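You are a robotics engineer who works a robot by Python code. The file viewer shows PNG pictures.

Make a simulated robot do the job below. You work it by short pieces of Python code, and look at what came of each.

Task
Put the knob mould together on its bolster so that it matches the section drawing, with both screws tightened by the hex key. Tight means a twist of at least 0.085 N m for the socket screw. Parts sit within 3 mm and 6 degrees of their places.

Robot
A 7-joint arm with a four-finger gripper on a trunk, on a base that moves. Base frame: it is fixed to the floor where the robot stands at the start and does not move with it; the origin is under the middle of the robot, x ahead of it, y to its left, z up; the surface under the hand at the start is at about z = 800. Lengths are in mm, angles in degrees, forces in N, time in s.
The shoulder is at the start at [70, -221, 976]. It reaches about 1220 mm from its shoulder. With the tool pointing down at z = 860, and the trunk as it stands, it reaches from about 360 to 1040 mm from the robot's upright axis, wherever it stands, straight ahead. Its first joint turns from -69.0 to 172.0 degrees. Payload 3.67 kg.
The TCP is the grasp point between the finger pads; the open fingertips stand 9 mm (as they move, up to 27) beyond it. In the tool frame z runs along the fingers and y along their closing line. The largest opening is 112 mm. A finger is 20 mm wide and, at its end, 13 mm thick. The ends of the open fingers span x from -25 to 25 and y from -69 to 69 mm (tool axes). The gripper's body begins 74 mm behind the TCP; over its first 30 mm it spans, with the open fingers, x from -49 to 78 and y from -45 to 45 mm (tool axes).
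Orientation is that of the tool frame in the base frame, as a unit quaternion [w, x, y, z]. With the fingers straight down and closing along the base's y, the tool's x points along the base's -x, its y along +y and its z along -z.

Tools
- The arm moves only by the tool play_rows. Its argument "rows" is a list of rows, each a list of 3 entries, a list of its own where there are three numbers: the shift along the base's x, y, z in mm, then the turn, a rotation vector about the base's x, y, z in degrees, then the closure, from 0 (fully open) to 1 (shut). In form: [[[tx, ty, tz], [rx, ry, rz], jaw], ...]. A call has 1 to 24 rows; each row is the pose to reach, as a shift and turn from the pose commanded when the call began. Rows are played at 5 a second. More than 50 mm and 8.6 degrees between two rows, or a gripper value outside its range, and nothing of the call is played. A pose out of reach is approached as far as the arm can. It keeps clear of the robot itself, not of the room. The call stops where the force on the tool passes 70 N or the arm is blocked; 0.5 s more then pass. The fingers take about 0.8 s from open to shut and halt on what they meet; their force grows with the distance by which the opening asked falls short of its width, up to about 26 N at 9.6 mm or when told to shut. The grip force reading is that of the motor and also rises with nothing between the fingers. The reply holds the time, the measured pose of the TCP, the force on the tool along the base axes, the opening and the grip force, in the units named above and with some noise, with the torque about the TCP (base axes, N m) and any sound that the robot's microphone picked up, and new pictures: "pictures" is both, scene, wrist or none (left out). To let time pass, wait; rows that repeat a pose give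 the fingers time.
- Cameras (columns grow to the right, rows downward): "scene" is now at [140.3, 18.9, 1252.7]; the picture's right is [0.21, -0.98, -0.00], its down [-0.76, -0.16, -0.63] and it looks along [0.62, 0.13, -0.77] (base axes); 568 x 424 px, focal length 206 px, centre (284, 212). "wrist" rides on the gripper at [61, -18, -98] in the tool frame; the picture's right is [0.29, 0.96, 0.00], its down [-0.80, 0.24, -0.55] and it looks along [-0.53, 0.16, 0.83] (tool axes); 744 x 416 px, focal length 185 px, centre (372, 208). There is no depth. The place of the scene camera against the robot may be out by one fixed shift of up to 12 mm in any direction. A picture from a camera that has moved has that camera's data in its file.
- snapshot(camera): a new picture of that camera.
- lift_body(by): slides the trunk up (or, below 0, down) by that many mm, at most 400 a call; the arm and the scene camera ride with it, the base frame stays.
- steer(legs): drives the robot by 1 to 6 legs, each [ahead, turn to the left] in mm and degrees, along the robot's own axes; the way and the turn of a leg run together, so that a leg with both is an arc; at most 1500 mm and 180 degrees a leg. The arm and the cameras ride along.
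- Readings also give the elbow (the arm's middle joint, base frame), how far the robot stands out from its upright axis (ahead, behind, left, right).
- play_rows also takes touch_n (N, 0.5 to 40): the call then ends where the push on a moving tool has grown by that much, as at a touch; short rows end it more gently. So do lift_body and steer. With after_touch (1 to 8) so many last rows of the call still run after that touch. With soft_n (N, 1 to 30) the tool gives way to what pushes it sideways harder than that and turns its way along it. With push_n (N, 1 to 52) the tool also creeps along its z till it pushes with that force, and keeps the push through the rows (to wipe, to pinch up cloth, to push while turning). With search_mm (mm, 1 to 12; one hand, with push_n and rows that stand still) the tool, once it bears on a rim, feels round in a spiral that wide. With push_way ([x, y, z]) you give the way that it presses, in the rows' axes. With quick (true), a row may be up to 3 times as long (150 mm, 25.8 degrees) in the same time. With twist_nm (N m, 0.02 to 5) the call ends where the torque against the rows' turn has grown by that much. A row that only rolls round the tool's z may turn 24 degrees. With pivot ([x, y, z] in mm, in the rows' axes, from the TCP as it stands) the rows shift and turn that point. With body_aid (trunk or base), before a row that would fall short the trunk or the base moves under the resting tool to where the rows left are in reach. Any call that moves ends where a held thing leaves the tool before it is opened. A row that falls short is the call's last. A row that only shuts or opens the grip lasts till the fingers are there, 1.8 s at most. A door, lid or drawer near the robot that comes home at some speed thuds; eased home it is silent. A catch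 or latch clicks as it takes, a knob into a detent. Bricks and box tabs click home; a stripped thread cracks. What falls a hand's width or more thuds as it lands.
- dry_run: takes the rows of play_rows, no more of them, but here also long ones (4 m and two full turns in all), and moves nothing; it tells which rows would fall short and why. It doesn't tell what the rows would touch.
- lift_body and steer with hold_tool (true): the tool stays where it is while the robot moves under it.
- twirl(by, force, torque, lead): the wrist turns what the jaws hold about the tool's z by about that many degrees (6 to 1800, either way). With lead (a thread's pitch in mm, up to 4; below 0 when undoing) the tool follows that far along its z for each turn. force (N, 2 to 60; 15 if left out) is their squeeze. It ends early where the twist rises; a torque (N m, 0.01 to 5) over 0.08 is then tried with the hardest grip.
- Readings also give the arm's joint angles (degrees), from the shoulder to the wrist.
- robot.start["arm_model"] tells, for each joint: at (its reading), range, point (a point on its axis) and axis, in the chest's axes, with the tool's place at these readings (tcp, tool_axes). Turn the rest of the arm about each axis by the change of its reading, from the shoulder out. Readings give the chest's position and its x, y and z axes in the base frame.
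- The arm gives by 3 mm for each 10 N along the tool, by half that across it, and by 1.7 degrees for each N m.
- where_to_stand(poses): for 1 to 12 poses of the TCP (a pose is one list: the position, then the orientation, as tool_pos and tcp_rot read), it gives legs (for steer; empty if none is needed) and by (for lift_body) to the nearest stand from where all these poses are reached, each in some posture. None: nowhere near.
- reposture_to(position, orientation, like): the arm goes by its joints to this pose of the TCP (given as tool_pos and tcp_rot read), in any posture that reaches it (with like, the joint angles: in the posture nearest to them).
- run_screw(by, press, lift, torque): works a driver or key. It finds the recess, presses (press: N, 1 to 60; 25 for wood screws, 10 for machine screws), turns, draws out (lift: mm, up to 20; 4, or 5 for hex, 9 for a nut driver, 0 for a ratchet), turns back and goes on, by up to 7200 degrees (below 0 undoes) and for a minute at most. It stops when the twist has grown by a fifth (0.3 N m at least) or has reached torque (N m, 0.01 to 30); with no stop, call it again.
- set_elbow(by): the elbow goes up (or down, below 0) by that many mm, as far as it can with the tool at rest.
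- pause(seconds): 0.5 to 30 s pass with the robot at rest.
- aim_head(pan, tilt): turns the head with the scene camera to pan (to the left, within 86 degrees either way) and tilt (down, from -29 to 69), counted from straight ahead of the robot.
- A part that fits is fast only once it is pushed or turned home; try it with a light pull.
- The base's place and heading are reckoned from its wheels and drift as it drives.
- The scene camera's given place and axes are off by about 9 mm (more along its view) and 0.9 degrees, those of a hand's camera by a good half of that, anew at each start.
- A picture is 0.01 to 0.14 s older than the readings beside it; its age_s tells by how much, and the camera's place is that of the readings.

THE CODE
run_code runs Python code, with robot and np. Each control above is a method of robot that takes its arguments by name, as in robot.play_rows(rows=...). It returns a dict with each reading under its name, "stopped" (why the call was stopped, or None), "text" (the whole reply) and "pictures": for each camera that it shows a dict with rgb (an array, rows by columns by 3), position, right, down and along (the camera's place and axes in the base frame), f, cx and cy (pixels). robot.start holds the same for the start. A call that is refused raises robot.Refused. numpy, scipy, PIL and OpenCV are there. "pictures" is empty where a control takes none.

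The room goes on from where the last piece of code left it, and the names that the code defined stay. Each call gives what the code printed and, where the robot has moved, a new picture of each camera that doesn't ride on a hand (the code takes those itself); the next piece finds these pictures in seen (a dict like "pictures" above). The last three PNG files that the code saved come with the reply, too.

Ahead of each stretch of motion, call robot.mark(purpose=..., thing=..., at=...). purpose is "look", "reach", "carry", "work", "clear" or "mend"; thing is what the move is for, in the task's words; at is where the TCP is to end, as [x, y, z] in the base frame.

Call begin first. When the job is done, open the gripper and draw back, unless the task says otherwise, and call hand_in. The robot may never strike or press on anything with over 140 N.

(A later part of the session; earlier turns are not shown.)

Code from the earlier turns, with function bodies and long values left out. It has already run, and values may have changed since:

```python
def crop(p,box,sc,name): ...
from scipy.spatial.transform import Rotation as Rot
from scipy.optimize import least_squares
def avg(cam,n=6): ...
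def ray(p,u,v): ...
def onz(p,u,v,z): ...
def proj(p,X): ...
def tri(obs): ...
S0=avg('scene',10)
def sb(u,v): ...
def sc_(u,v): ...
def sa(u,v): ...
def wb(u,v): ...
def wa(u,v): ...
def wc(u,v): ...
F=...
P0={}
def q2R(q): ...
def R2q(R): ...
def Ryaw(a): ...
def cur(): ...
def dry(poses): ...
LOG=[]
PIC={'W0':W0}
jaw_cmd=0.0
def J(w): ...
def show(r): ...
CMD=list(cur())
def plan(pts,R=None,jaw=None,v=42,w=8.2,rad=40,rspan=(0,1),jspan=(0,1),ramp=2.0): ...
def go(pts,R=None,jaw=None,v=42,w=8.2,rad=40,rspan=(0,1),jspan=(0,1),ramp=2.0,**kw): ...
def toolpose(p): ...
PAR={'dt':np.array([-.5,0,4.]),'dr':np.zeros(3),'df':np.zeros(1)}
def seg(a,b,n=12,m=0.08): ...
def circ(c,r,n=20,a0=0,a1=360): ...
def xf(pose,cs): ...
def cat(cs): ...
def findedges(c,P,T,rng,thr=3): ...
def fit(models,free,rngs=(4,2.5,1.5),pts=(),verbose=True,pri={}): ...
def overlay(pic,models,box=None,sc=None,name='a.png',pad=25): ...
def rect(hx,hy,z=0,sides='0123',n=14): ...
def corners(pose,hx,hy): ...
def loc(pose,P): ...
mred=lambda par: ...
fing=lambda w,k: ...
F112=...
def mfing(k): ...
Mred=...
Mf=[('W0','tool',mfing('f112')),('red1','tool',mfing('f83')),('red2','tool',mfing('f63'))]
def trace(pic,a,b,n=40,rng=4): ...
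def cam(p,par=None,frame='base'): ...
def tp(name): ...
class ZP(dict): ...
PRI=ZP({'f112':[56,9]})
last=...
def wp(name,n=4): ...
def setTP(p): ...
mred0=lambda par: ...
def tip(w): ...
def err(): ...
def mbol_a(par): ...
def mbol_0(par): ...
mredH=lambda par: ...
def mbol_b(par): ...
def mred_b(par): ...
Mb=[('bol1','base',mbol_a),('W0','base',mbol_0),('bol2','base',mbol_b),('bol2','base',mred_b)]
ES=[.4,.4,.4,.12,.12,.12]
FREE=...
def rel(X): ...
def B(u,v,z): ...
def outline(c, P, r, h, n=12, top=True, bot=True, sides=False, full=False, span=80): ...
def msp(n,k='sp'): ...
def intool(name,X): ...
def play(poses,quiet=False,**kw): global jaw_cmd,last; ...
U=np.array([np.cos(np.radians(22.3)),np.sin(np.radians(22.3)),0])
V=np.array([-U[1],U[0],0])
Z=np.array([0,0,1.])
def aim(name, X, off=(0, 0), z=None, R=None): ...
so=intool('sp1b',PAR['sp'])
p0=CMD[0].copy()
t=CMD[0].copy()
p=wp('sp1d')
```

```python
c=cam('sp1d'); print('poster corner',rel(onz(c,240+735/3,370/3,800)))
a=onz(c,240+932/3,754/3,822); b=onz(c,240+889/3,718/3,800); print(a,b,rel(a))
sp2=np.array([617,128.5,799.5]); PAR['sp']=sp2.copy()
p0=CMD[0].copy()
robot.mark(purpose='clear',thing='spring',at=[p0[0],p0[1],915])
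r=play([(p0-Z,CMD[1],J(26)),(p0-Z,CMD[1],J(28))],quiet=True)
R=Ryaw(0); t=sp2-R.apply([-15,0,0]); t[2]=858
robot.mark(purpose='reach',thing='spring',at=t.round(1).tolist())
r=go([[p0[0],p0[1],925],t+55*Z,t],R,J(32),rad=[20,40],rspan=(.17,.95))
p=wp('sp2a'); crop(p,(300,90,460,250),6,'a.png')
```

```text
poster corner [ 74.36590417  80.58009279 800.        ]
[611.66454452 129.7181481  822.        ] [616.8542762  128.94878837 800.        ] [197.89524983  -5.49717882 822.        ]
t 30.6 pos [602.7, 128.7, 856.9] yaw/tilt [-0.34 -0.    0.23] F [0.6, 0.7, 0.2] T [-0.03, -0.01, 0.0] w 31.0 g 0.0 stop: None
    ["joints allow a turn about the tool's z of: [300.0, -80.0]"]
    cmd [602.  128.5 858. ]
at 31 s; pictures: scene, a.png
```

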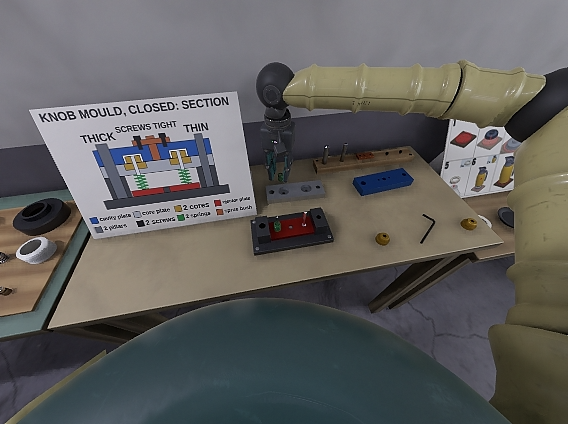

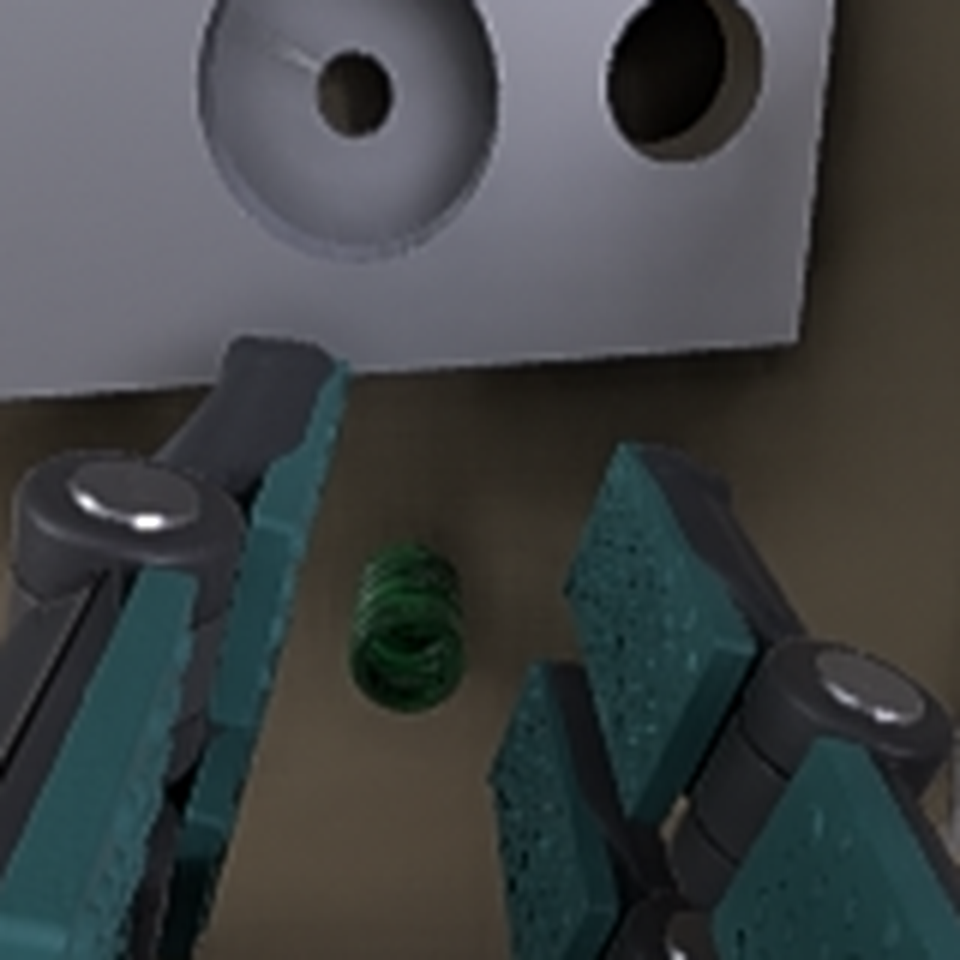

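```python
PAR['spS']=np.array([7.6,23.])
M=[msp('sp2a')]; fit(M,{'sp':[5,5,.3],'spS':[.3,.5]}); print(intool('sp2a',PAR['sp']))
PAR['gr']=np.array([562.2,73.7,817.5,18.9]);PAR['grS']=np.array([28,85,8.3,6.3,16.3,3.5,10])
def mgr_a(par):
    a,b,rl,rr,rp,rh,d=par['grS']
    return xf(par['gr'],[seg((a,b,0),(a,38,0),10),seg((a,15,0),(a,-b,0),14),seg((-a,b,0),(a,b,0)),seg((-a,-b,0),(a,-b,0)),seg((-a,-b,0),(-a,b,0),20),circ((0,70,0),rl),circ((0,-70,0),rr,14),circ((0,34,-d),rh,12)])
M+=[('sp2a','base',mgr_a)]; fit(M[1:],{'gr':[5,5,.3,3],'grS':[2,1,1,1,1,1,1]},rngs=(6,4,2,1.5))
overlay('sp2a',M)
g=PAR['gr']; print('spring behind plate edge',Rot.from_euler('z',-g[3],degrees=True).apply(PAR['sp']-g[:3])[0]-PAR['grS'][0])
```

```text
sp [618.98 130.53 799.43] +- [0.24 0.11 0.3 ]
spS [ 7.37 21.83] +- [0.11 0.41]
rms [('sp2a', 24, 0.5)]
[-16.28613971   1.94141203  57.46339367]
gr [566.46  74.45 816.35  19.78] +- [0.03 0.03 0.09 0.02]
grS [29.02 84.96  8.26  6.3  16.3   4.33 10.4 ] +- [0.03 0.07 0.04 0.05 1.   0.06 0.66]
rms [('sp2a', 114, 0.13)]
spring behind plate edge 39.38064010676076
at 31 s; pictures: a.png
```

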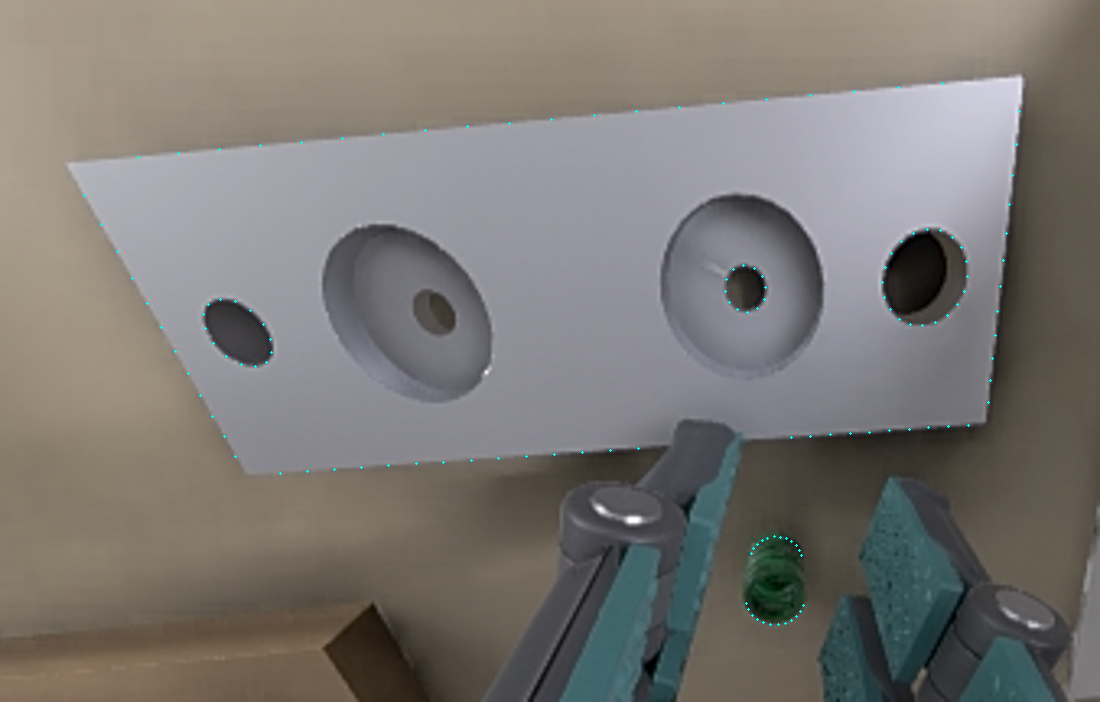

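```python
def mgr_b(v0):
    def f(par):
        a,b,rl,rr,rp,rh,d=par['grS']
        return xf(par['gr'],[seg((a,b,0),(a,v0,0),12),seg((-a,b,0),(a,b,0),8),circ((0,70,0),rl,14)])
    return f
def mbol_c(par):
    a,b,h,rl,rr,s=par['bolS']
    return xf(par['bol'],[seg((-a,b,-h),(a,b,-h),16),seg((-a,b,-h),(-a,10,-h),14),seg((a,b,-h),(a,20,-h),12),circ((0,s,0),rl,24)])
Mg=[('sp2a','base',mgr_a),('bol1','base',mgr_b(10)),('bol2','base',mgr_b(10)),('sp1d','base',mgr_b(10)),('sp1c','base',mgr_b(10)),('W0','base',lambda par:xf(par['gr'],[circ((0,70,0),par['grS'][2],12)]))]
Mb=Mb[:3]+[('sp1c','base',mbol_c),('sp1d','base',mbol_c)]
FREE.pop('redP');FREE.update({'gr':5,'grS':[1,.2,1,1,1,1,1],'df':1,**{'e_'+k:ES for k in('sp2a','sp1c','sp1d')}}); PRI['grS']=[29,85,8.3,6.3,16.3,4.3,10]
for k in FREE:
    if k.startswith('e_'): FREE[k]=[.6,.6,.6,.13,.13,.13]
fit(Mred+Mf+Mb+Mg,FREE,pts=[F112],pri=PRI,rngs=(3,2,1.2))
fit([msp('sp2a')],{'sp':[5,5,.3],'spS':[.3,.5]}); print(intool('sp2a',PAR['sp']))
for k in('bol1','bol2','sp1c','sp1d','sp2a'):
    p=PIC[k]; tr=p['TP'][0]+PAR['e_'+k][:3]; print(k,(p['RD'][0]-tr).round(1),(p['CM'][0]-tr).round(1),(p['CMD'][0]-tr).round(1))
overlay('sp1d',Mb+Mg)
```

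```text
dt [0.15 1.17 3.09] +- [0.26 0.18 0.29]
dr [ 0.34 -0.4   0.38] +- [0.08 0.07 0.06]
red [266.02 381.73 807.97  -7.68] +- [0.37 0.37 0.62 0.11]
redS [24.99 54.42  5.1 ] +- [0.06 0.14 0.07]
f83 [41.61 20.26] +- [0.17 0.47]
f63 [31.71 24.1 ] +- [0.14 0.49]
f112 [55.96  9.12] +- [0.15 0.25]
bol [426.9   60.26 848.41  22.46] +- [0.29 0.33 0.47 0.07]
bolS [50.   99.84 36.54  8.2   6.09 70.18] +- [0.11 0.22 0.35 0.03 0.1  0.17]
e_W0 [-0.58  0.41 -0.31  0.02  0.2   0.14] +- [0.49 0.48 0.43 0.08 0.09 0.06]
e_red1 [ 0.17  0.39  0.57 -0.06 -0.   -0.01] +- [0.39 0.39 0.43 0.12 0.12 0.1 ]
e_red2 [-0.46 -0.28 -0.28  0.03 -0.04  0.01] +- [0.37 0.38 0.44 0.12 0.12 0.1 ]
e_bol1 [ 0.22  0.09  0.1  -0.03  0.03 -0.08] +- [0.27 0.27 0.3  0.09 0.07 0.06]
e_bol2 [ 0.65  0.79 -0.53 -0.19  0.01 -0.  ] +- [0.26 0.25 0.29 0.08 0.06 0.06]
gr [566.17  73.5  815.8   19.76] +- [0.37 0.3  0.45 0.11]
grS [29.06 85.08  8.23  6.31 16.3   4.36 10.45] +- [0.04 0.05 0.03 0.05 1.   0.06 0.67]
df [0.32] +- [0.4]
e_sp2a [-0.3  -0.9  -0.34 -0.01  0.01 -0.06] +- [0.35 0.34 0.4  0.09 0.11 0.09]
e_sp1c [ 0.69 -0.12  0.1   0.1   0.01 -0.07] +- [0.27 0.29 0.32 0.1  0.07 0.06]
e_sp1d [-0.38 -0.36  0.71 -0.01 -0.01  0.02] +- [0.26 0.25 0.28 0.09 0.07 0.06]
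rms [('red1', 64, 0.15), ('red2', 64, 0.2), ('W0', 41, 0.3), ('W0', 24, 0.27), ('red1', 24, 0.12), ('red2', 24, 0.16), ('bol1', 66, 0.26), ('W0', 56, 0.24), ('bol2', 70, 0.23), ('sp1c', 64, 0.48), ('sp1d', 66, 0.32), ('sp2a', 114, 0.13), ('bol1', 34, 0.12), ('bol2', 34, 0.18), ('sp1d', 34, 0.15), ('sp1c', 34, 0.11), ('W0', 12, 0.22), ('W0', 16, 0.18)]
sp [618.64 129.63 799.41] +- [0.24 0.11 0.3 ]
spS [ 7.51 21.28] +- [0.11 0.41]
rms [('sp2a', 24, 0.49)]
[-16.25698075   1.97281538  57.14311453]
bol1 [-0.2 -0.2 -0. ] [-0.3  0.4 -0.6] [ 0.6  0.3 -0.4]
bol2 [-0.7 -1.   0.5] [-0.2  0.5  0.7] [-0.7 -1.   0.5]
sp1c [-0.7  0.3 -0.1] [-0.7 -1.   0. ] [-0.4 -0.5  1.3]
sp1d [ 0.4  0.4 -0.9] [0.  0.2 0.1] [ 0.3 -0.3 -0.9]
sp2a [0.3 1.1 0.4] [ 0.1 -0.4  0.3] [-0.4  0.9  1.5]
at 31 s; pictures: a.png
```

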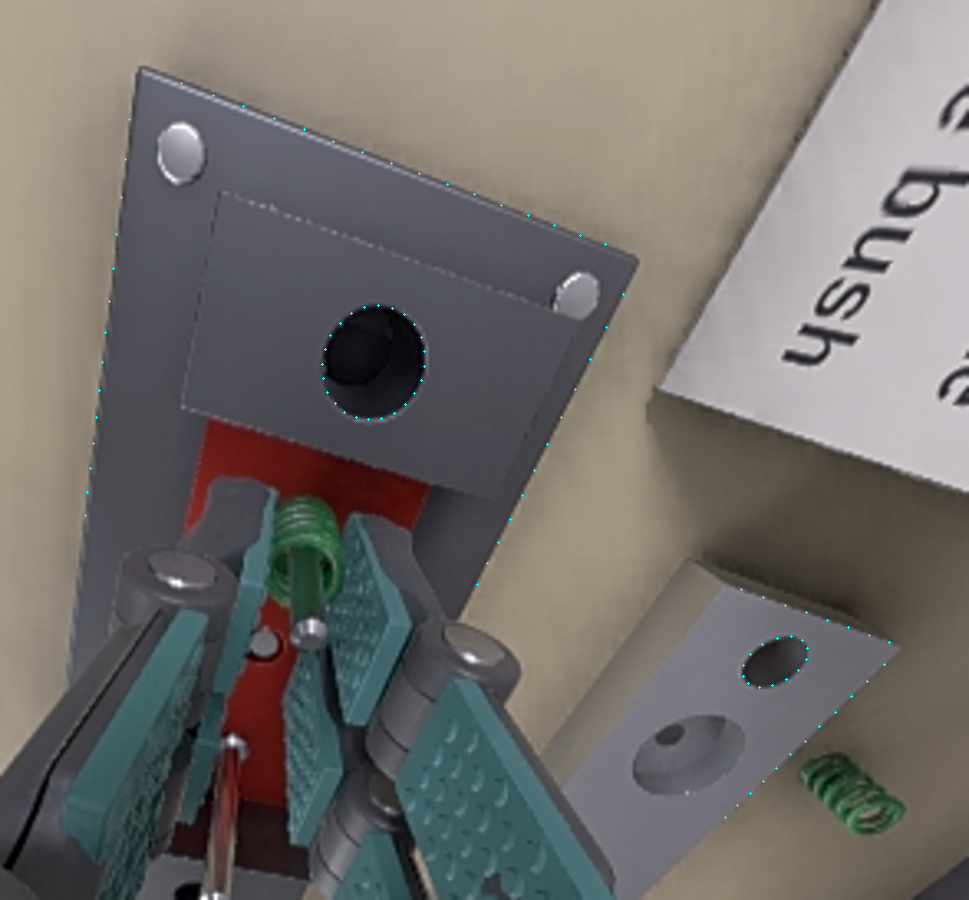

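```python
ALP=.5; YW=-67.55
U=np.array([np.cos(np.radians(22.45)),np.sin(np.radians(22.45)),0]);V=np.array([-U[1],U[0],0])
PAR['sp'][2]=798.5; fit([msp('sp2a')],{'sp':[5,5,.1],'spS':[.3,1]})
R=Ryaw(19.8); t=aim('sp2a',PAR['sp'],(-11.5,0),832,R)
robot.mark(purpose='reach',thing='spring',at=t.round(1).tolist())
r=play(plan([t+17*Z,t],R,J(25),v=10,ramp=1.5,rad=5,rspan=(0,.45))+[(t,R,J(10))])
p=wp('sp2b'); crop(p,(300,90,460,250),6,'a.png')
```

```text
sp [619.25 129.69 798.5 ] +- [0.24 0.11 0.1 ]
spS [ 7.78 20.69] +- [0.13 0.59]
rms [('sp2a', 24, 0.46)]
t 32.6 pos [609.6, 128.2, 832.7] yaw/tilt [19.7   0.25  0.07] F [0.6, 0.8, -0.3] T [0.02, 0.01, 0.04] w 15.4 g 13.5 stop: None
    ["joints allow a turn about the tool's z of: [320.0, -60.0]"]
    cmd [608.1 126.7 832. ]
at 33 s; pictures: scene, a.png
```

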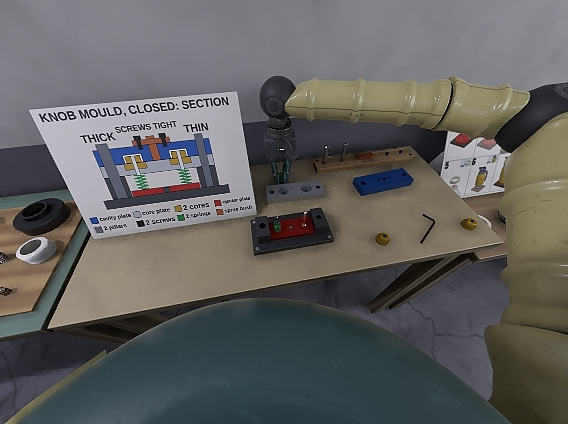

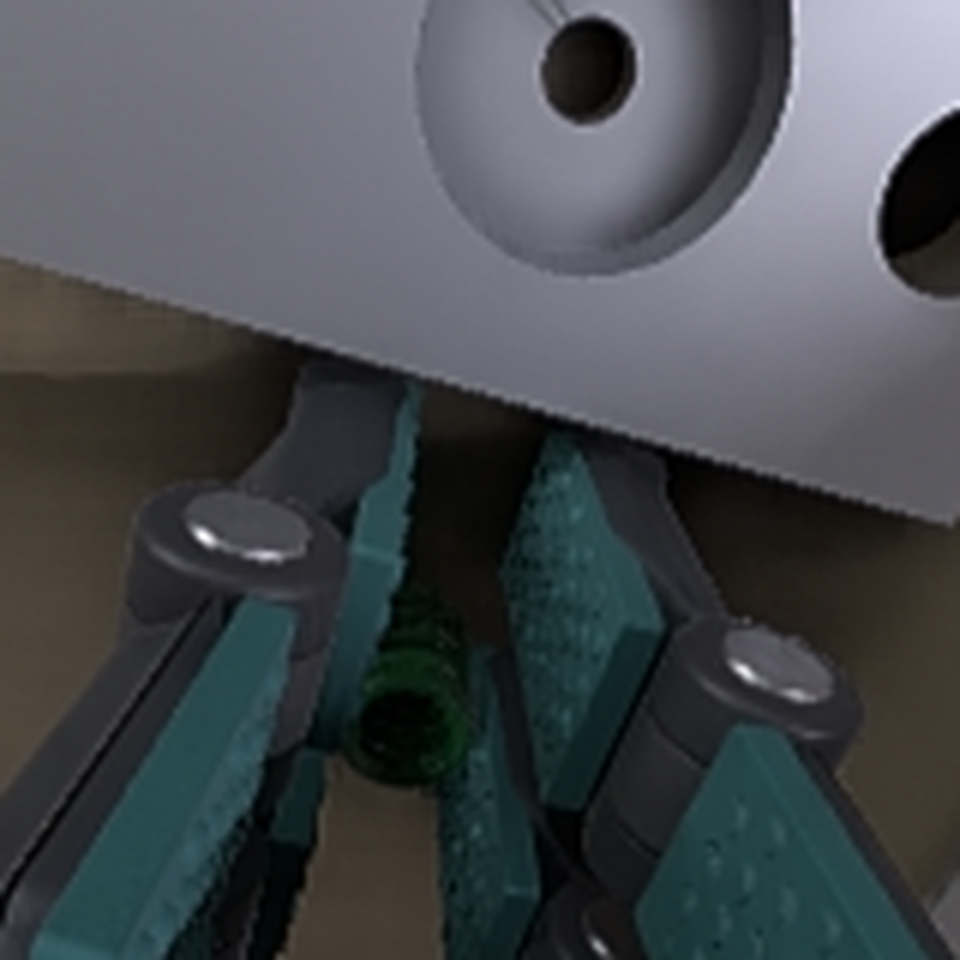

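```python
def ony(u,v,y=0):
    o,d=ray(cam('W0',PAR,'tool'),u,v); return o+d*(y-o[1])/d[1]
ct=cam('sp2b',PAR,'tool')
a=onz(ct,300+406/6,90+730/6,11.5); a1=onz(ct,300+470/6,90+528/6,12.5); print(a,a1)
print('bottom near edge',onz(ct,300+421/6,90+586/6,33),onz(ct,300+468/6,90+390/6,34))
so=(a[0]+onz(ct,300+421/6,90+586/6,33)[0]-7.7)/2; print(so)
t=B(0,-34,918)-V*so
robot.mark(purpose='carry',thing='spring',at=[t[0],t[1],858])
p0=CMD[0].copy()
r=go([[p0[0],p0[1],925],t+17*Z,t],Ryaw(YW),rad=[45,15],rspan=(.14,.95))
p=wp('sp2c'); crop(p,(290,50,490,270),5,'a.png')
```

```text
[-10.16514846   0.42516201  11.5       ] [15.79497609  0.20240365 12.5       ]
bottom near edge [-2.29753199 -0.22656479 33.        ] [23.39170804 -1.80648722 34.        ]
-10.081340225295994
t 35.8 pos [436.8, 38.4, 918.5] yaw/tilt [-67.73  -0.03   0.25] F [0.3, 0.0, 0.5] T [0.0, 0.02, -0.01] w 15.4 g 13.0 stop: None
    ["joints allow a turn about the tool's z of: [230.0, -170.0]"]
    cmd [436.   38.2 918. ]
at 36 s; pictures: scene, a.png
```

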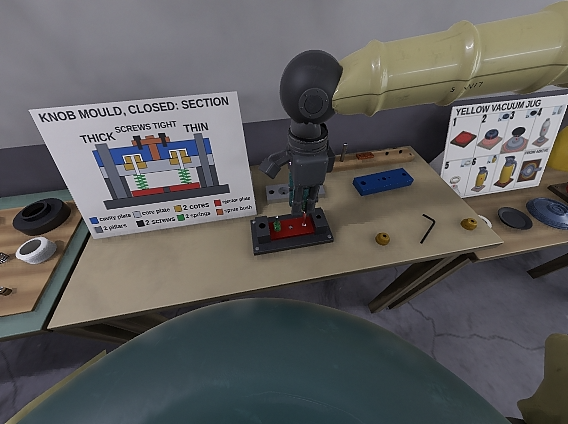

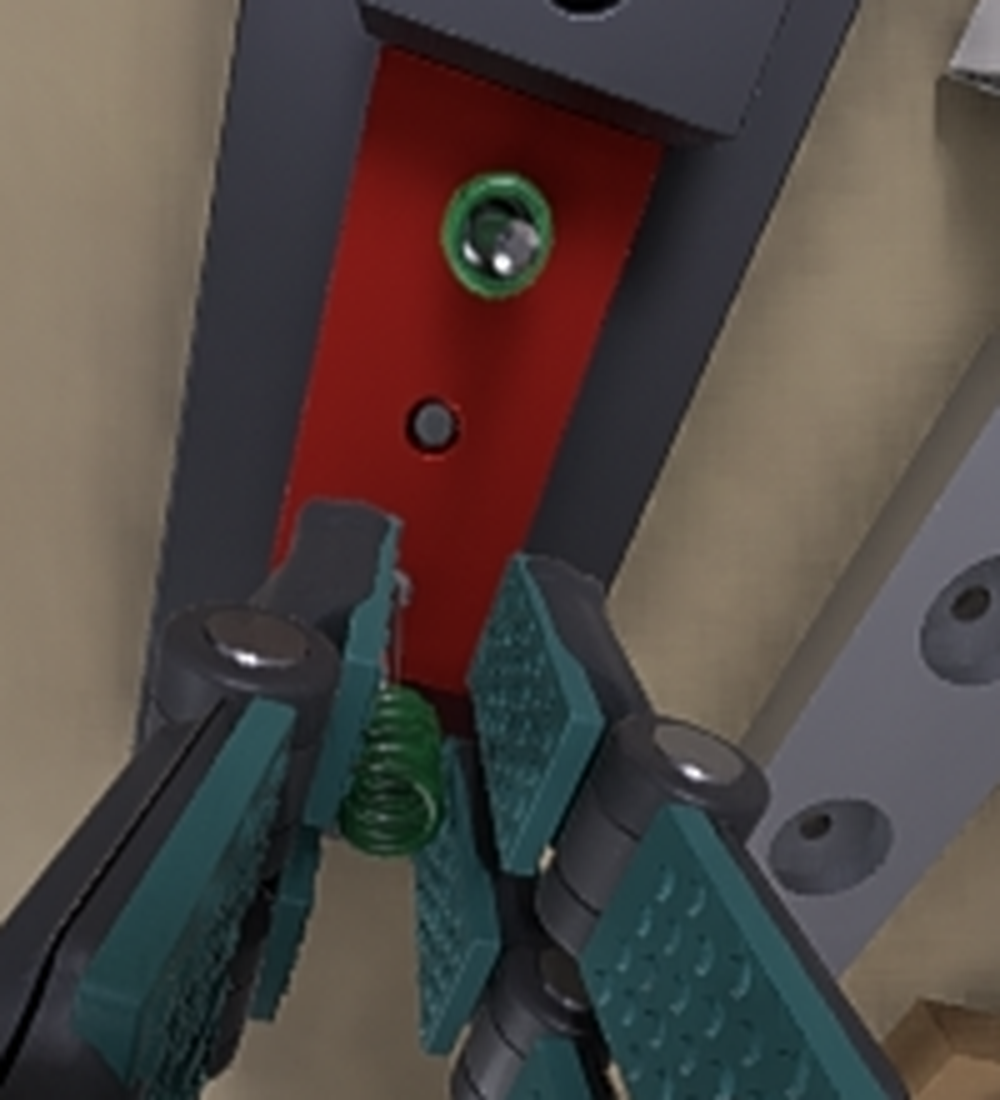

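```python
print(rel(onz(cam('sp2c'),290+433/5,50+426/5,822)),rel(onz(cam('sp2c'),290+515/5,50+246/5,876)))
t=CMD[0].copy()
r=go([[t[0]-.4,t[1],858]],v=8,touch_n=4)
p=wp('sp2d'); crop(p,(240,0,560,300),3,'a.png')
# scene camera calibration from known points
KP=[(B(0,70,848.3),sc_(973,213)),(B(0,-70,848.3),sc_(1311,159)),(PAR['red'][:3],sc_(248,443)),(corners(PAR['red'],25,54.4)[2],sc_(192,348)),(corners(PAR['red'],25,54.4)[3],sc_(92,458)),(loc(PAR['gr'],[(0,70,0)])[0],sb(207,309)),(loc(PAR['gr'],[(0,-70,0)])[0],sb(441,284)),(loc(PAR['gr'],[(29,-85,0)])[0],sb(454,250)),(B(-50,100,812),sc_(923,378))]
def scam(x):
    R=Rot.from_rotvec(x[3:],degrees=True); return {**S0,'position':S0['position']+x[:3],**{k:R.apply(S0[k]) for k in('right','down','along')}}
cw=cam('W0')
def rs(x):
    c=scam(x); e=[proj(c,X)-o[1:] for X,o in KP]
    for k,o in F.items(): 
        X,_=tri([(c,*o[0][1:]),(cw,*o[1][1:])]); e.append(proj(c,X)-o[0][1:])
    return np.r_[np.ravel(e),x[:3]/30,x[3:]/3]
sol=least_squares(rs,np.zeros(6),loss='soft_l1',f_scale=.3); SC=scam(sol.x); print(sol.x,np.std(sol.fun))
for k,o in F.items(): P0[k]=tri([(SC,*o[0][1:]),(cw,*o[1][1:])])[0]; print(k,P0[k].round(1))
for k,(u,v,z) in {'pil1b':(292,340,822),'pil2b':(503,310,822),'bush':(780,232,830),'s1':(1047,213,828),'s2':(1210,193,828)}.items(): print(k,onz(SC,300+u/12,135+v/12,z).round(1),rel(onz(SC,300+u/12,135+v/12,z)).round(1))
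crop(PIC['sp2a'],(0,100,372,416),4,'b.png')
```

```text
[ -0.31101164  -0.82665798 822.        ] [ -0.73988733  33.64953177 876.        ]
t 39.1 pos [435.9, 38.7, 859.5] yaw/tilt [-67.67  -0.06   0.1 ] F [0.8, -0.5, 1.8] T [-0.03, -0.01, -0.02] w 15.4 g 13.4 stop: stopped in row 10: the force on the tool changed by as much as was asked; the commanded pose now lies on the row's line, as far along as the tool got
    ["joints allow a turn about the tool's z of: [230.0, -170.0]", "stopped in row 10: the force on the tool changed by as much as was asked; the commanded pose now lies on the row's line, as far along as the tool got"]
    cmd [435.6  38.2 859.5]
[-4.7851169  -8.15722329  2.30241716  0.49293886  0.97612725 -0.04749717] 0.13401881004016952
holeL [399.8 124.9 848.7]
holeR [452.9  -4.2 849.3]
pin [426.   60.8 823. ]
bNL [354.8 127.7 815.4]
bNR [422.8 -38.4 815.7]
bFL [428.9 158.5 815.6]
core1 [ 449.2 -170.   820.2]
keyend [ 458.8 -264.8  801.7]
keytip [ 554.9 -288.2  799.2]
keyc [ 533.8 -310.4  803.6]
blL [ 625.5 -122.4  823.6]
blR [ 689.  -246.1  824.6]
blC [ 657.  -184.   824.1]
grL [541.9 139.8 817.1]
spr2 [616.5 129.8 812.8]
screw2 [ 801.6 -248.5  829.4]
redC [266.  382.4 808.2]
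redFL [298.1 432.1 807.2]
redFR [282.3 323.5 810.2]
pTL [ 442.1  606.9 1063.6]
pTR [ 604.4  220.  1061.8]
pBL [303.3 550.7 803.6]
pBR [464.1 162.9 805.1]
pil1b [697.2  -0.9 822. ] [ 226.4 -159.8  822. ]
pil2b [721.4 -56.9 822. ] [ 227.4 -220.8  822. ]
bush [ 760.4 -130.   830. ] [ 235.5 -303.3  830. ]
s1 [ 786.6 -204.5  828. ] [ 231.3 -382.1  828. ]
s2 [ 805.1 -250.5  828. ] [ 230.8 -431.6  828. ]
at 39 s; pictures: scene, a.png, b.png
```

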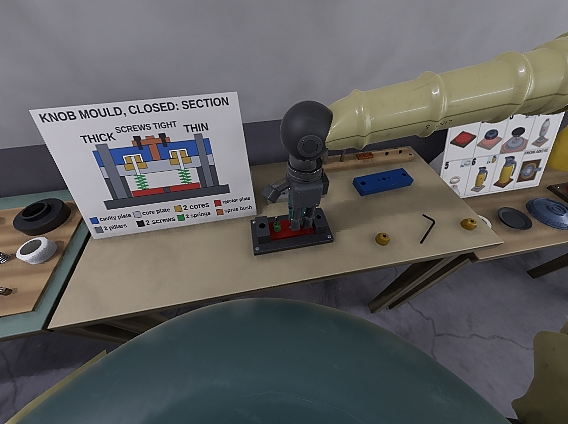

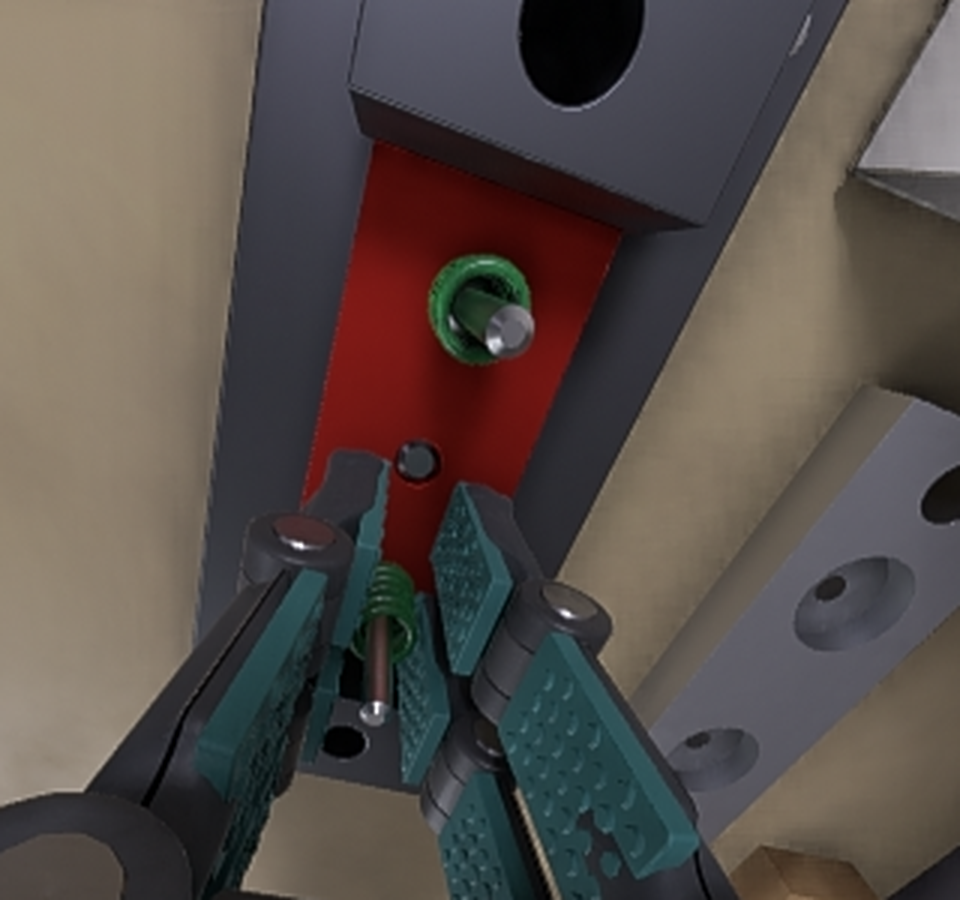

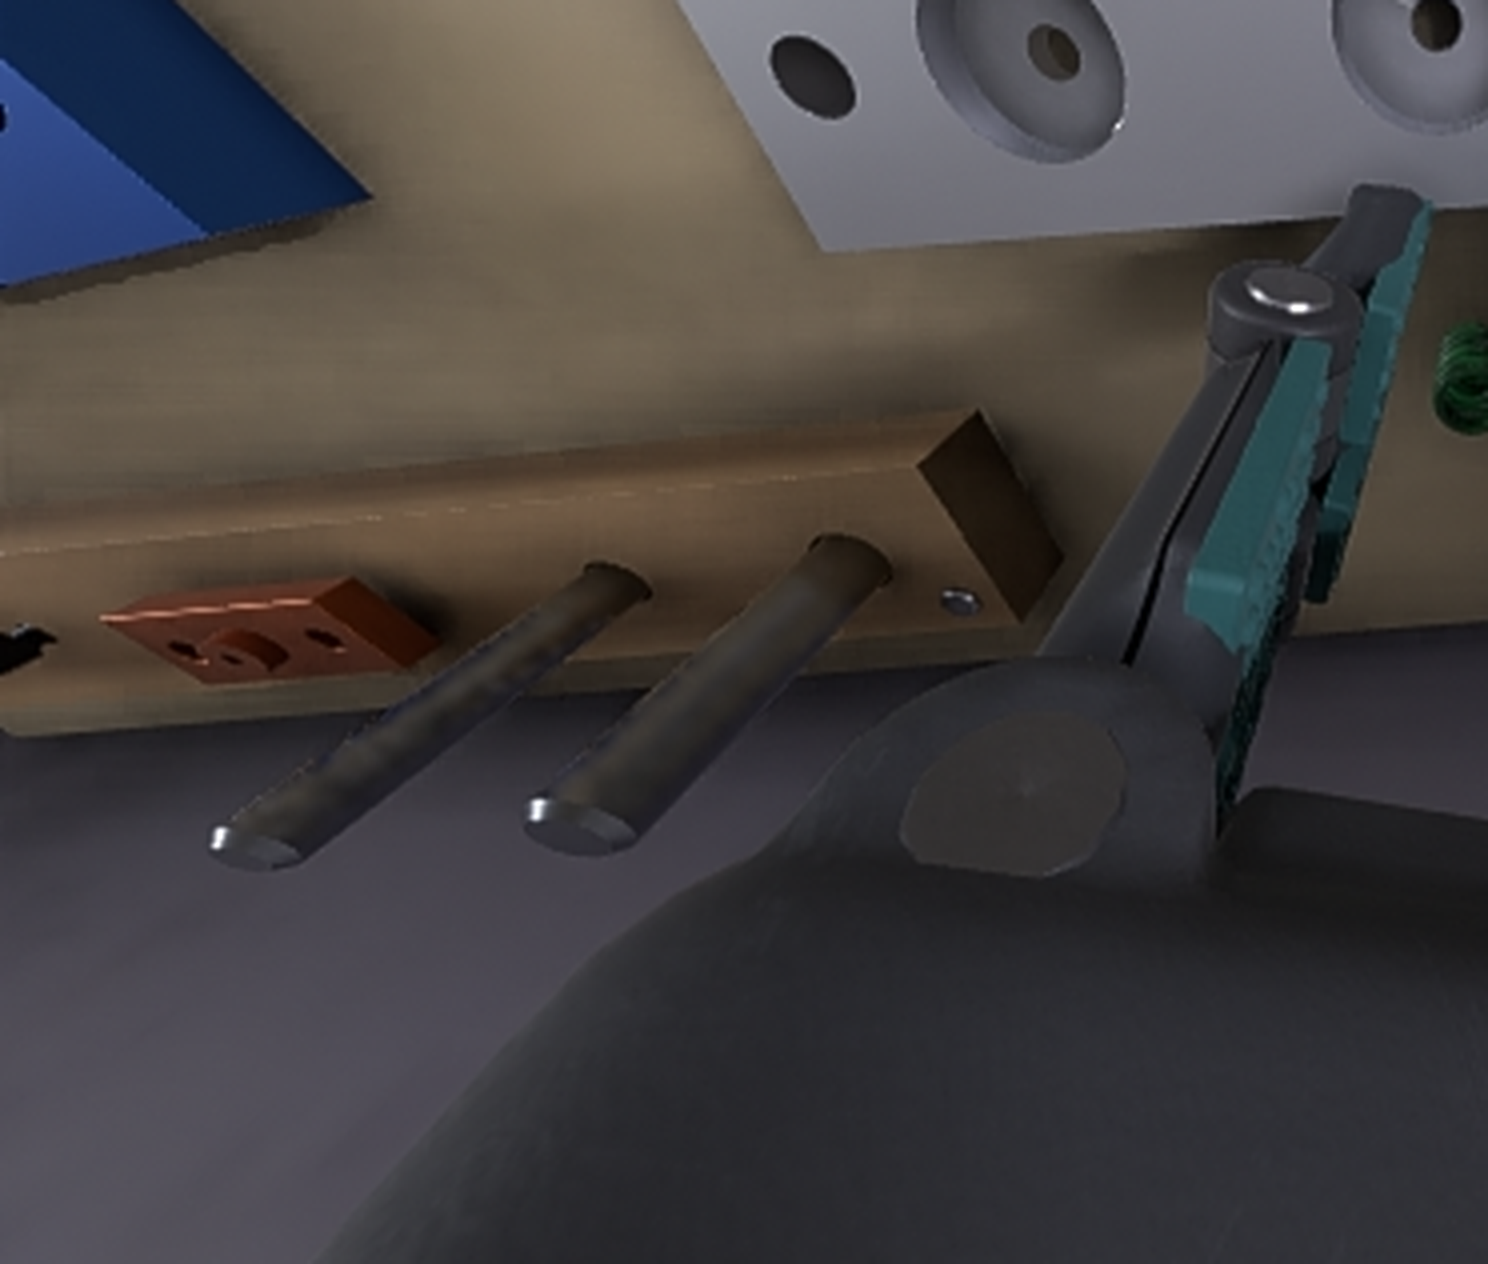

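```python
c2=cam('sp2a')
def s2(u,v): return (c2,u/4,100+v/4)
def s12(u,v): return (SC,300+u/12,135+v/12)
for k,o in {'p1top':[s2(585,832),s12(320,130)],'p2top':[s2(258,851),s12(548,100)],'p1b':[s2(849,562),s12(292,338)],'p2b':[s2(616,583),s12(503,308)],'rackNL':[s2(918,464),s12(214,412)],'rackNLb':[s2(977,410),s12(205,465)],'bushL':[s2(325,640),s12(720,243)],'bushR':[s2(187,651),s12(848,233)]}.items():
    X,e=tri(o); P0[k]=X; print(k,X.round(1),rel(X).round(1),e)
def plane(c,a,b):
    n=np.cross(ray(c,*a)[1],ray(c,*b)[1]); n/=np.linalg.norm(n); return n,n@c['position']
n1,d1=plane(SC,(246,121),(450,96)); n2,d2=plane(cw,(0,260),(744,198))
X=np.linalg.solve([n1,n2,V],[d1,d2,V@B(0,-200,0)]); print('wall',rel(X))
print('table far edge',rel(onz(c2,500/4,100+703/4,798)))
```

```text
p1top [699.1   1.1 886.1] [ 229.  -158.7  886.1] [array([-0.1,  0.3]), array([0., 0.])]
p2top [722.4 -55.2 886.1] [ 229.  -219.6  886.1] [array([-0.5,  1.3]), array([0. , 0.2])]
p1b [698.9  -0.9 822. ] [ 228.  -160.5  822. ] [array([ 0.3, -0.6]), array([ 0. , -0.2])]
p2b [722.7 -56.9 821.8] [ 228.6 -221.3  821.8] [array([ 0. , -0.1]), array([ 0., -0.])]
rackNL [666.5  16.7 819.5] [ 204.8 -131.8  819.5] [array([ 0.2, -0.3]), array([ 0.1, -0.1])]
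rackNLb [665.8  17.4 799.9] [ 204.4 -130.8  799.9] [array([-0.8,  0.8]), array([-0.1,  0.3])]
bushL [ 744.7 -112.2  834.6] [ 227.8 -280.8  834.6] [array([-0.3,  0.4]), array([-0. ,  0.1])]
bushR [ 759.2 -147.4  833.2] [ 227.8 -318.8  833.2] [array([ 0.2, -0.3]), array([ 0. , -0.1])]
wall [ 284.37488989 -200.0514692   965.96322443]
table far edge [ 292.85370667 -340.91206397  798.        ]
at 39 s; pictures: none, as the robot has not moved
```

```python
c=cam('bol1'); print(rel(onz(c,1300/2.4,627/2.4,798)),rel(onz(c,1628/2.4,350/2.4,798)))
print(rel(onz(cw,1480/5,1000/5,798)),rel(onz(SC,230+250/5,130+163/5,798)))
crop(PIC['sp2a'],(0,0,744,416),2,'a.png')
```

```text
[290.91482454 -79.84479074 798.        ] [291.88045862  98.99430701 798.        ]
[295.12439328 -48.20751647 798.        ] [289.35547796 -22.21663438 798.        ]
at 39 s; pictures: a.png
```

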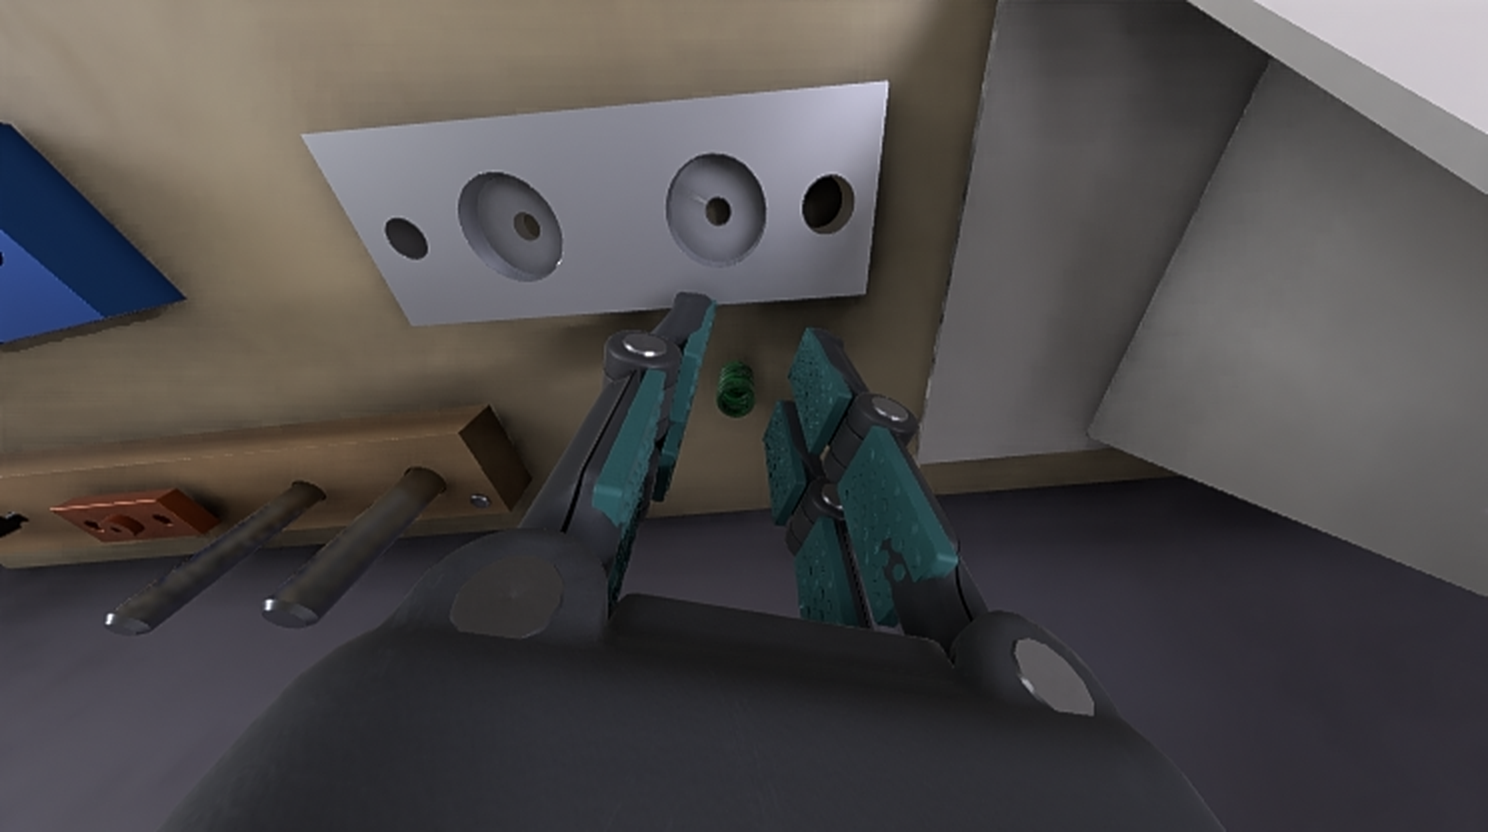

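```python
for r in LOG: print(r['tool_pos'],r['stands out'],r['elbow'],r['joint angles'])
```

```text
[267.9, 377.8, 899.8] [529.0, 280.0, 468.0, 305.0] [431.8, -35.1, 1298.5] [132.1, -16.9, 87.2, 107.8, 126.5, 65.6, 33.5]
[266.7, 382.1, 846.9] [558.0, 280.0, 472.0, 307.0] [461.3, -14.9, 1253.2] [125.8, -19.2, 85.5, 108.7, 119.2, 65.4, 37.6]
[265.6, 382.6, 827.2] [560.0, 280.0, 473.0, 307.0] [462.5, -7.7, 1245.4] [125.0, -20.1, 84.0, 109.0, 118.1, 64.0, 38.2]
[426.2, 60.5, 893.4] [593.0, 280.0, 300.0, 485.0] [501.9, -403.4, 1197.4] [117.2, 24.8, 84.8, 131.9, 112.9, 78.9, -8.8]
[425.6, 59.7, 843.0] [608.0, 280.0, 300.0, 481.0] [520.0, -398.9, 1169.9] [113.9, 23.9, 81.2, 133.5, 107.0, 76.2, -6.6]
[425.5, 60.8, 841.3] [608.0, 280.0, 300.0, 480.0] [523.1, -398.5, 1169.1] [113.8, 23.8, 81.0, 133.5, 106.8, 76.1, -6.6]
[278.3, 284.3, 856.3] [606.0, 280.0, 357.0, 300.0] [507.2, -107.9, 1238.9] [121.1, -8.4, 87.6, 121.2, 113.8, 68.9, 12.2]
[284.5, 269.0, 833.3] [612.0, 280.0, 343.0, 300.0] [514.1, -118.3, 1232.0] [120.1, -7.5, 85.2, 123.3, 111.5, 67.2, 12.9]
[419.6, 76.8, 914.6] [595.0, 280.0, 300.0, 468.0] [507.6, -392.7, 1206.4] [118.0, 23.1, 86.9, 130.5, 115.0, 79.8, -7.9]
[420.0, 76.7, 860.7] [610.0, 280.0, 300.0, 465.0] [521.5, -383.0, 1179.6] [114.9, 22.2, 83.1, 132.5, 109.1, 76.8, -5.6]
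[421.0, 77.0, 860.7] [610.0, 280.0, 300.0, 466.0] [522.3, -382.1, 1178.1] [114.8, 22.2, 83.0, 132.5, 109.0, 76.7, -5.6]
[602.7, 128.7, 856.9] [667.0, 280.0, 300.0, 420.0] [561.2, -349.3, 1091.7] [103.4, 18.4, 87.3, 108.5, 102.5, 87.4, -90.2]
[609.6, 128.2, 832.7] [671.0, 280.0, 300.0, 422.0] [565.4, -352.2, 1068.0] [100.6, 18.7, 87.4, 108.2, 99.9, 87.4, -110.5]
[436.8, 38.4, 918.5] [579.0, 280.0, 300.0, 512.0] [489.0, -437.9, 1200.0] [118.4, 28.4, 85.9, 131.5, 115.3, 80.9, -12.0]
[435.9, 38.7, 859.5] [594.0, 280.0, 300.0, 508.0] [504.2, -429.3, 1174.1] [114.8, 27.3, 81.7, 133.8, 108.6, 77.6, -9.5]
at 39 s; pictures: none, as the robot has not moved
```

```python
PIC['S0']=S0
def lineplane(c,q):
    D=np.array([ray(c,*x)[1] for x in q]); n=np.linalg.svd(D)[2][-1]; return n,n@c['position']
q1=trace('S0',(250,121),(445,96),rng=6); q2=np.vstack([trace('W0',(5,260),(175,250)),trace('W0',(640,204),(740,198))])
n1,d1=lineplane(SC,q1); n2,d2=lineplane(cw,q2)
for v in(0,-150,-300): print('wall',rel(np.linalg.solve([n1,n2,V],[d1,d2,V@B(0,v,0)])))
del PIC['S0']
crop(seen['scene'],(240,40,400,240),5,'a.png')
cN={**SC}; Wc=np.array(last['tool_pos'])+[0,0,221.5]; print(proj(cN,Wc),(Wc-SC['position'])@SC['along']/SC['f'])
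```

```text
wall [301.9330646   -0.05464706 946.9529283 ]
wall [ 302.26114904 -150.05470644  946.7006192 ]
wall [ 302.58923348 -300.05476582  946.44831011]
[307.52270016 130.90131904] 1.5617466211780622
at 39 s; pictures: a.png
```

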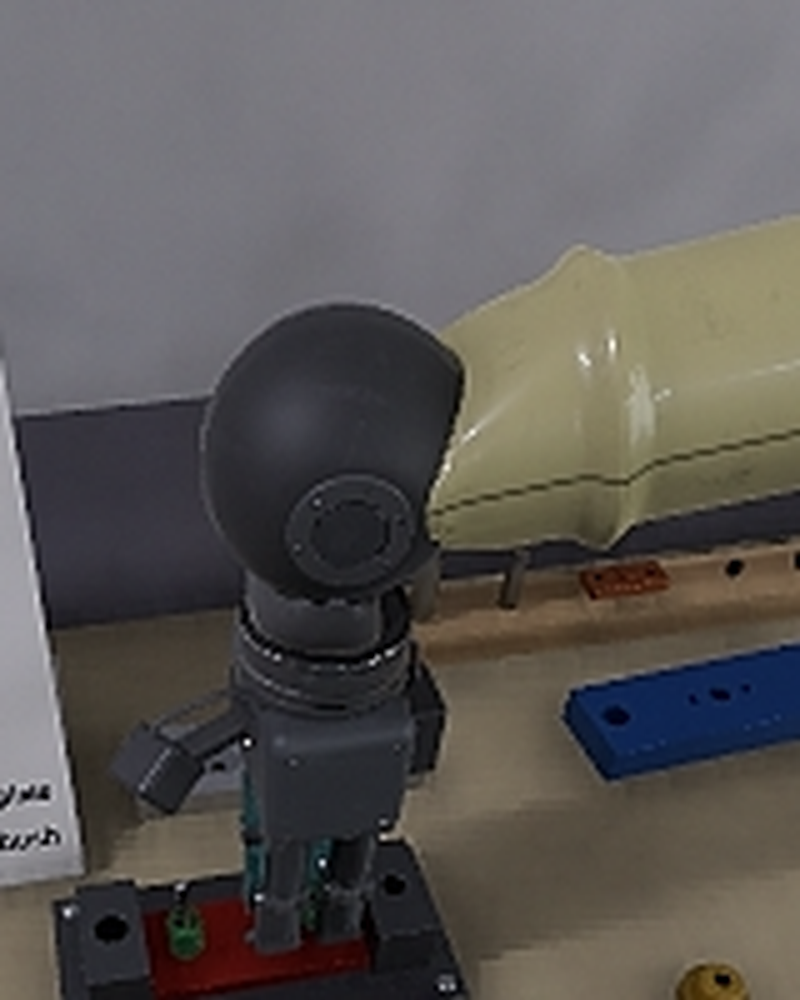

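```python
p0=CMD[0].copy()
robot.mark(purpose='clear',thing='spring',at=[p0[0],p0[1],915])
r=play([(p0,CMD[1],J(26)),(p0,CMD[1],J(30))],quiet=True)
t=B(228.5,-160,918)
robot.mark(purpose='reach',thing='thick pillar',at=[t[0],t[1],885])
r=go([[p0[0],p0[1],930],t+12*Z,t],rad=[22,14])
p=wp('p1a'); crop(p,(280,70,460,300),5,'a.png')
```

```text
t 42.6 pos [700.6, -0.3, 919.4] yaw/tilt [-67.67   0.03   0.16] F [-0.2, 0.9, -0.6] T [0.0, -0.04, -0.01] w 29.8 g 0.0 stop: None
    ["joints allow a turn about the tool's z of: [250.0, -130.0]"]
    cmd [699.2  -0.3 918. ]
at 43 s; pictures: scene, a.png
```

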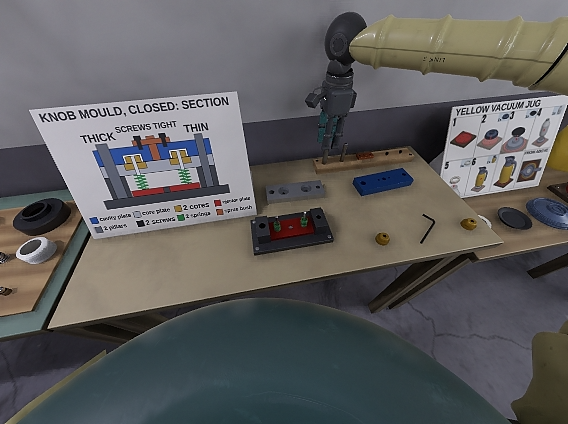

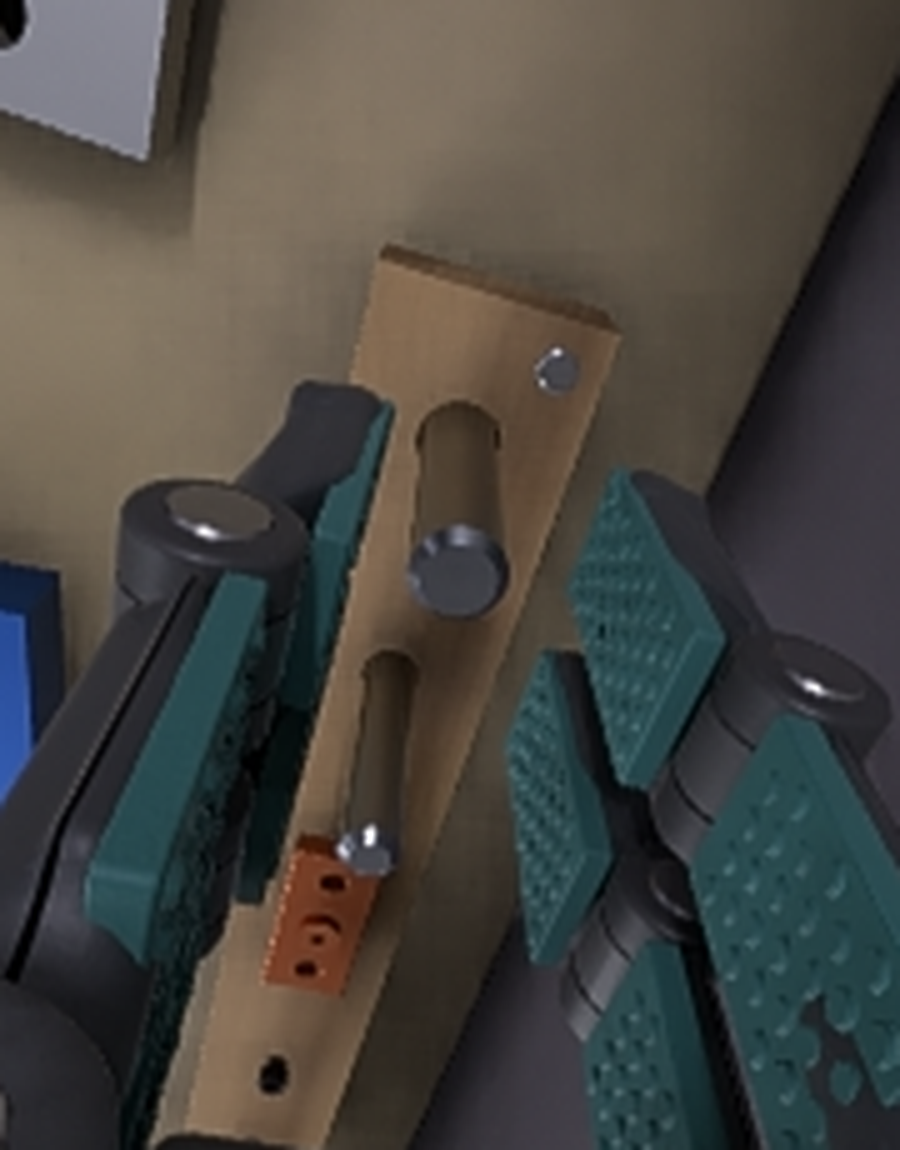

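```python
PAR['p1']=np.array([699.3,-.3,821.]);PAR['p1S']=np.array([8,62.])
def mpil(n,k): return (n,'base',lambda par:outline(cam(n),par[k]+[0,0,6],par[k+'S'][0],par[k+'S'][1]-6,bot=False,sides=True)+outline(cam(n),par[k],par[k+'S'][0]+1.2,0,top=False))
M=[mpil('p1a','p1'),mpil('sp2a','p1')]
fit(M,{'p1':[5,5,2],'p1S':[.3,3],'e_p1a':ES},rngs=(3,2,1.5)); overlay('p1a',M); print(intool('p1a',PAR['p1']))
o=intool('p1a',PAR['p1']+[0,0,45]); assert np.abs(o[:2]).max()<3
t=aim('p1a',PAR['p1'],(0,0),874)
r=play(plan([t],None,J(25),v=16,ramp=1.5)+[(t,CMD[1],J(3))])
p=wp('p1b'); crop(p,(280,70,460,300),4,'b.png')
```

```text
p1 [699.9   -0.98 821.87] +- [0.44 0.31 0.38]
p1S [ 7.85 61.38] +- [0.04 0.23]
e_p1a [-0.3  -0.39  0.29  0.01 -0.02  0.  ] +- [0.34 0.23 0.36 0.1  0.1  0.12]
rms [('p1a', 47, 0.41), ('sp2a', 44, 0.51)]
[-0.80245421  0.37072181 97.21746974]
t 44.3 pos [701.3, -0.5, 873.8] yaw/tilt [-67.73   0.03   0.16] F [0.0, -0.4, 0.0] T [-0.02, -0.01, 0.01] w 11.9 g 24.3 stop: None
    ["joints allow a turn about the tool's z of: [250.0, -130.0]"]
    cmd [699.6  -0.6 874. ]
at 44 s; pictures: scene, a.png, b.png
```

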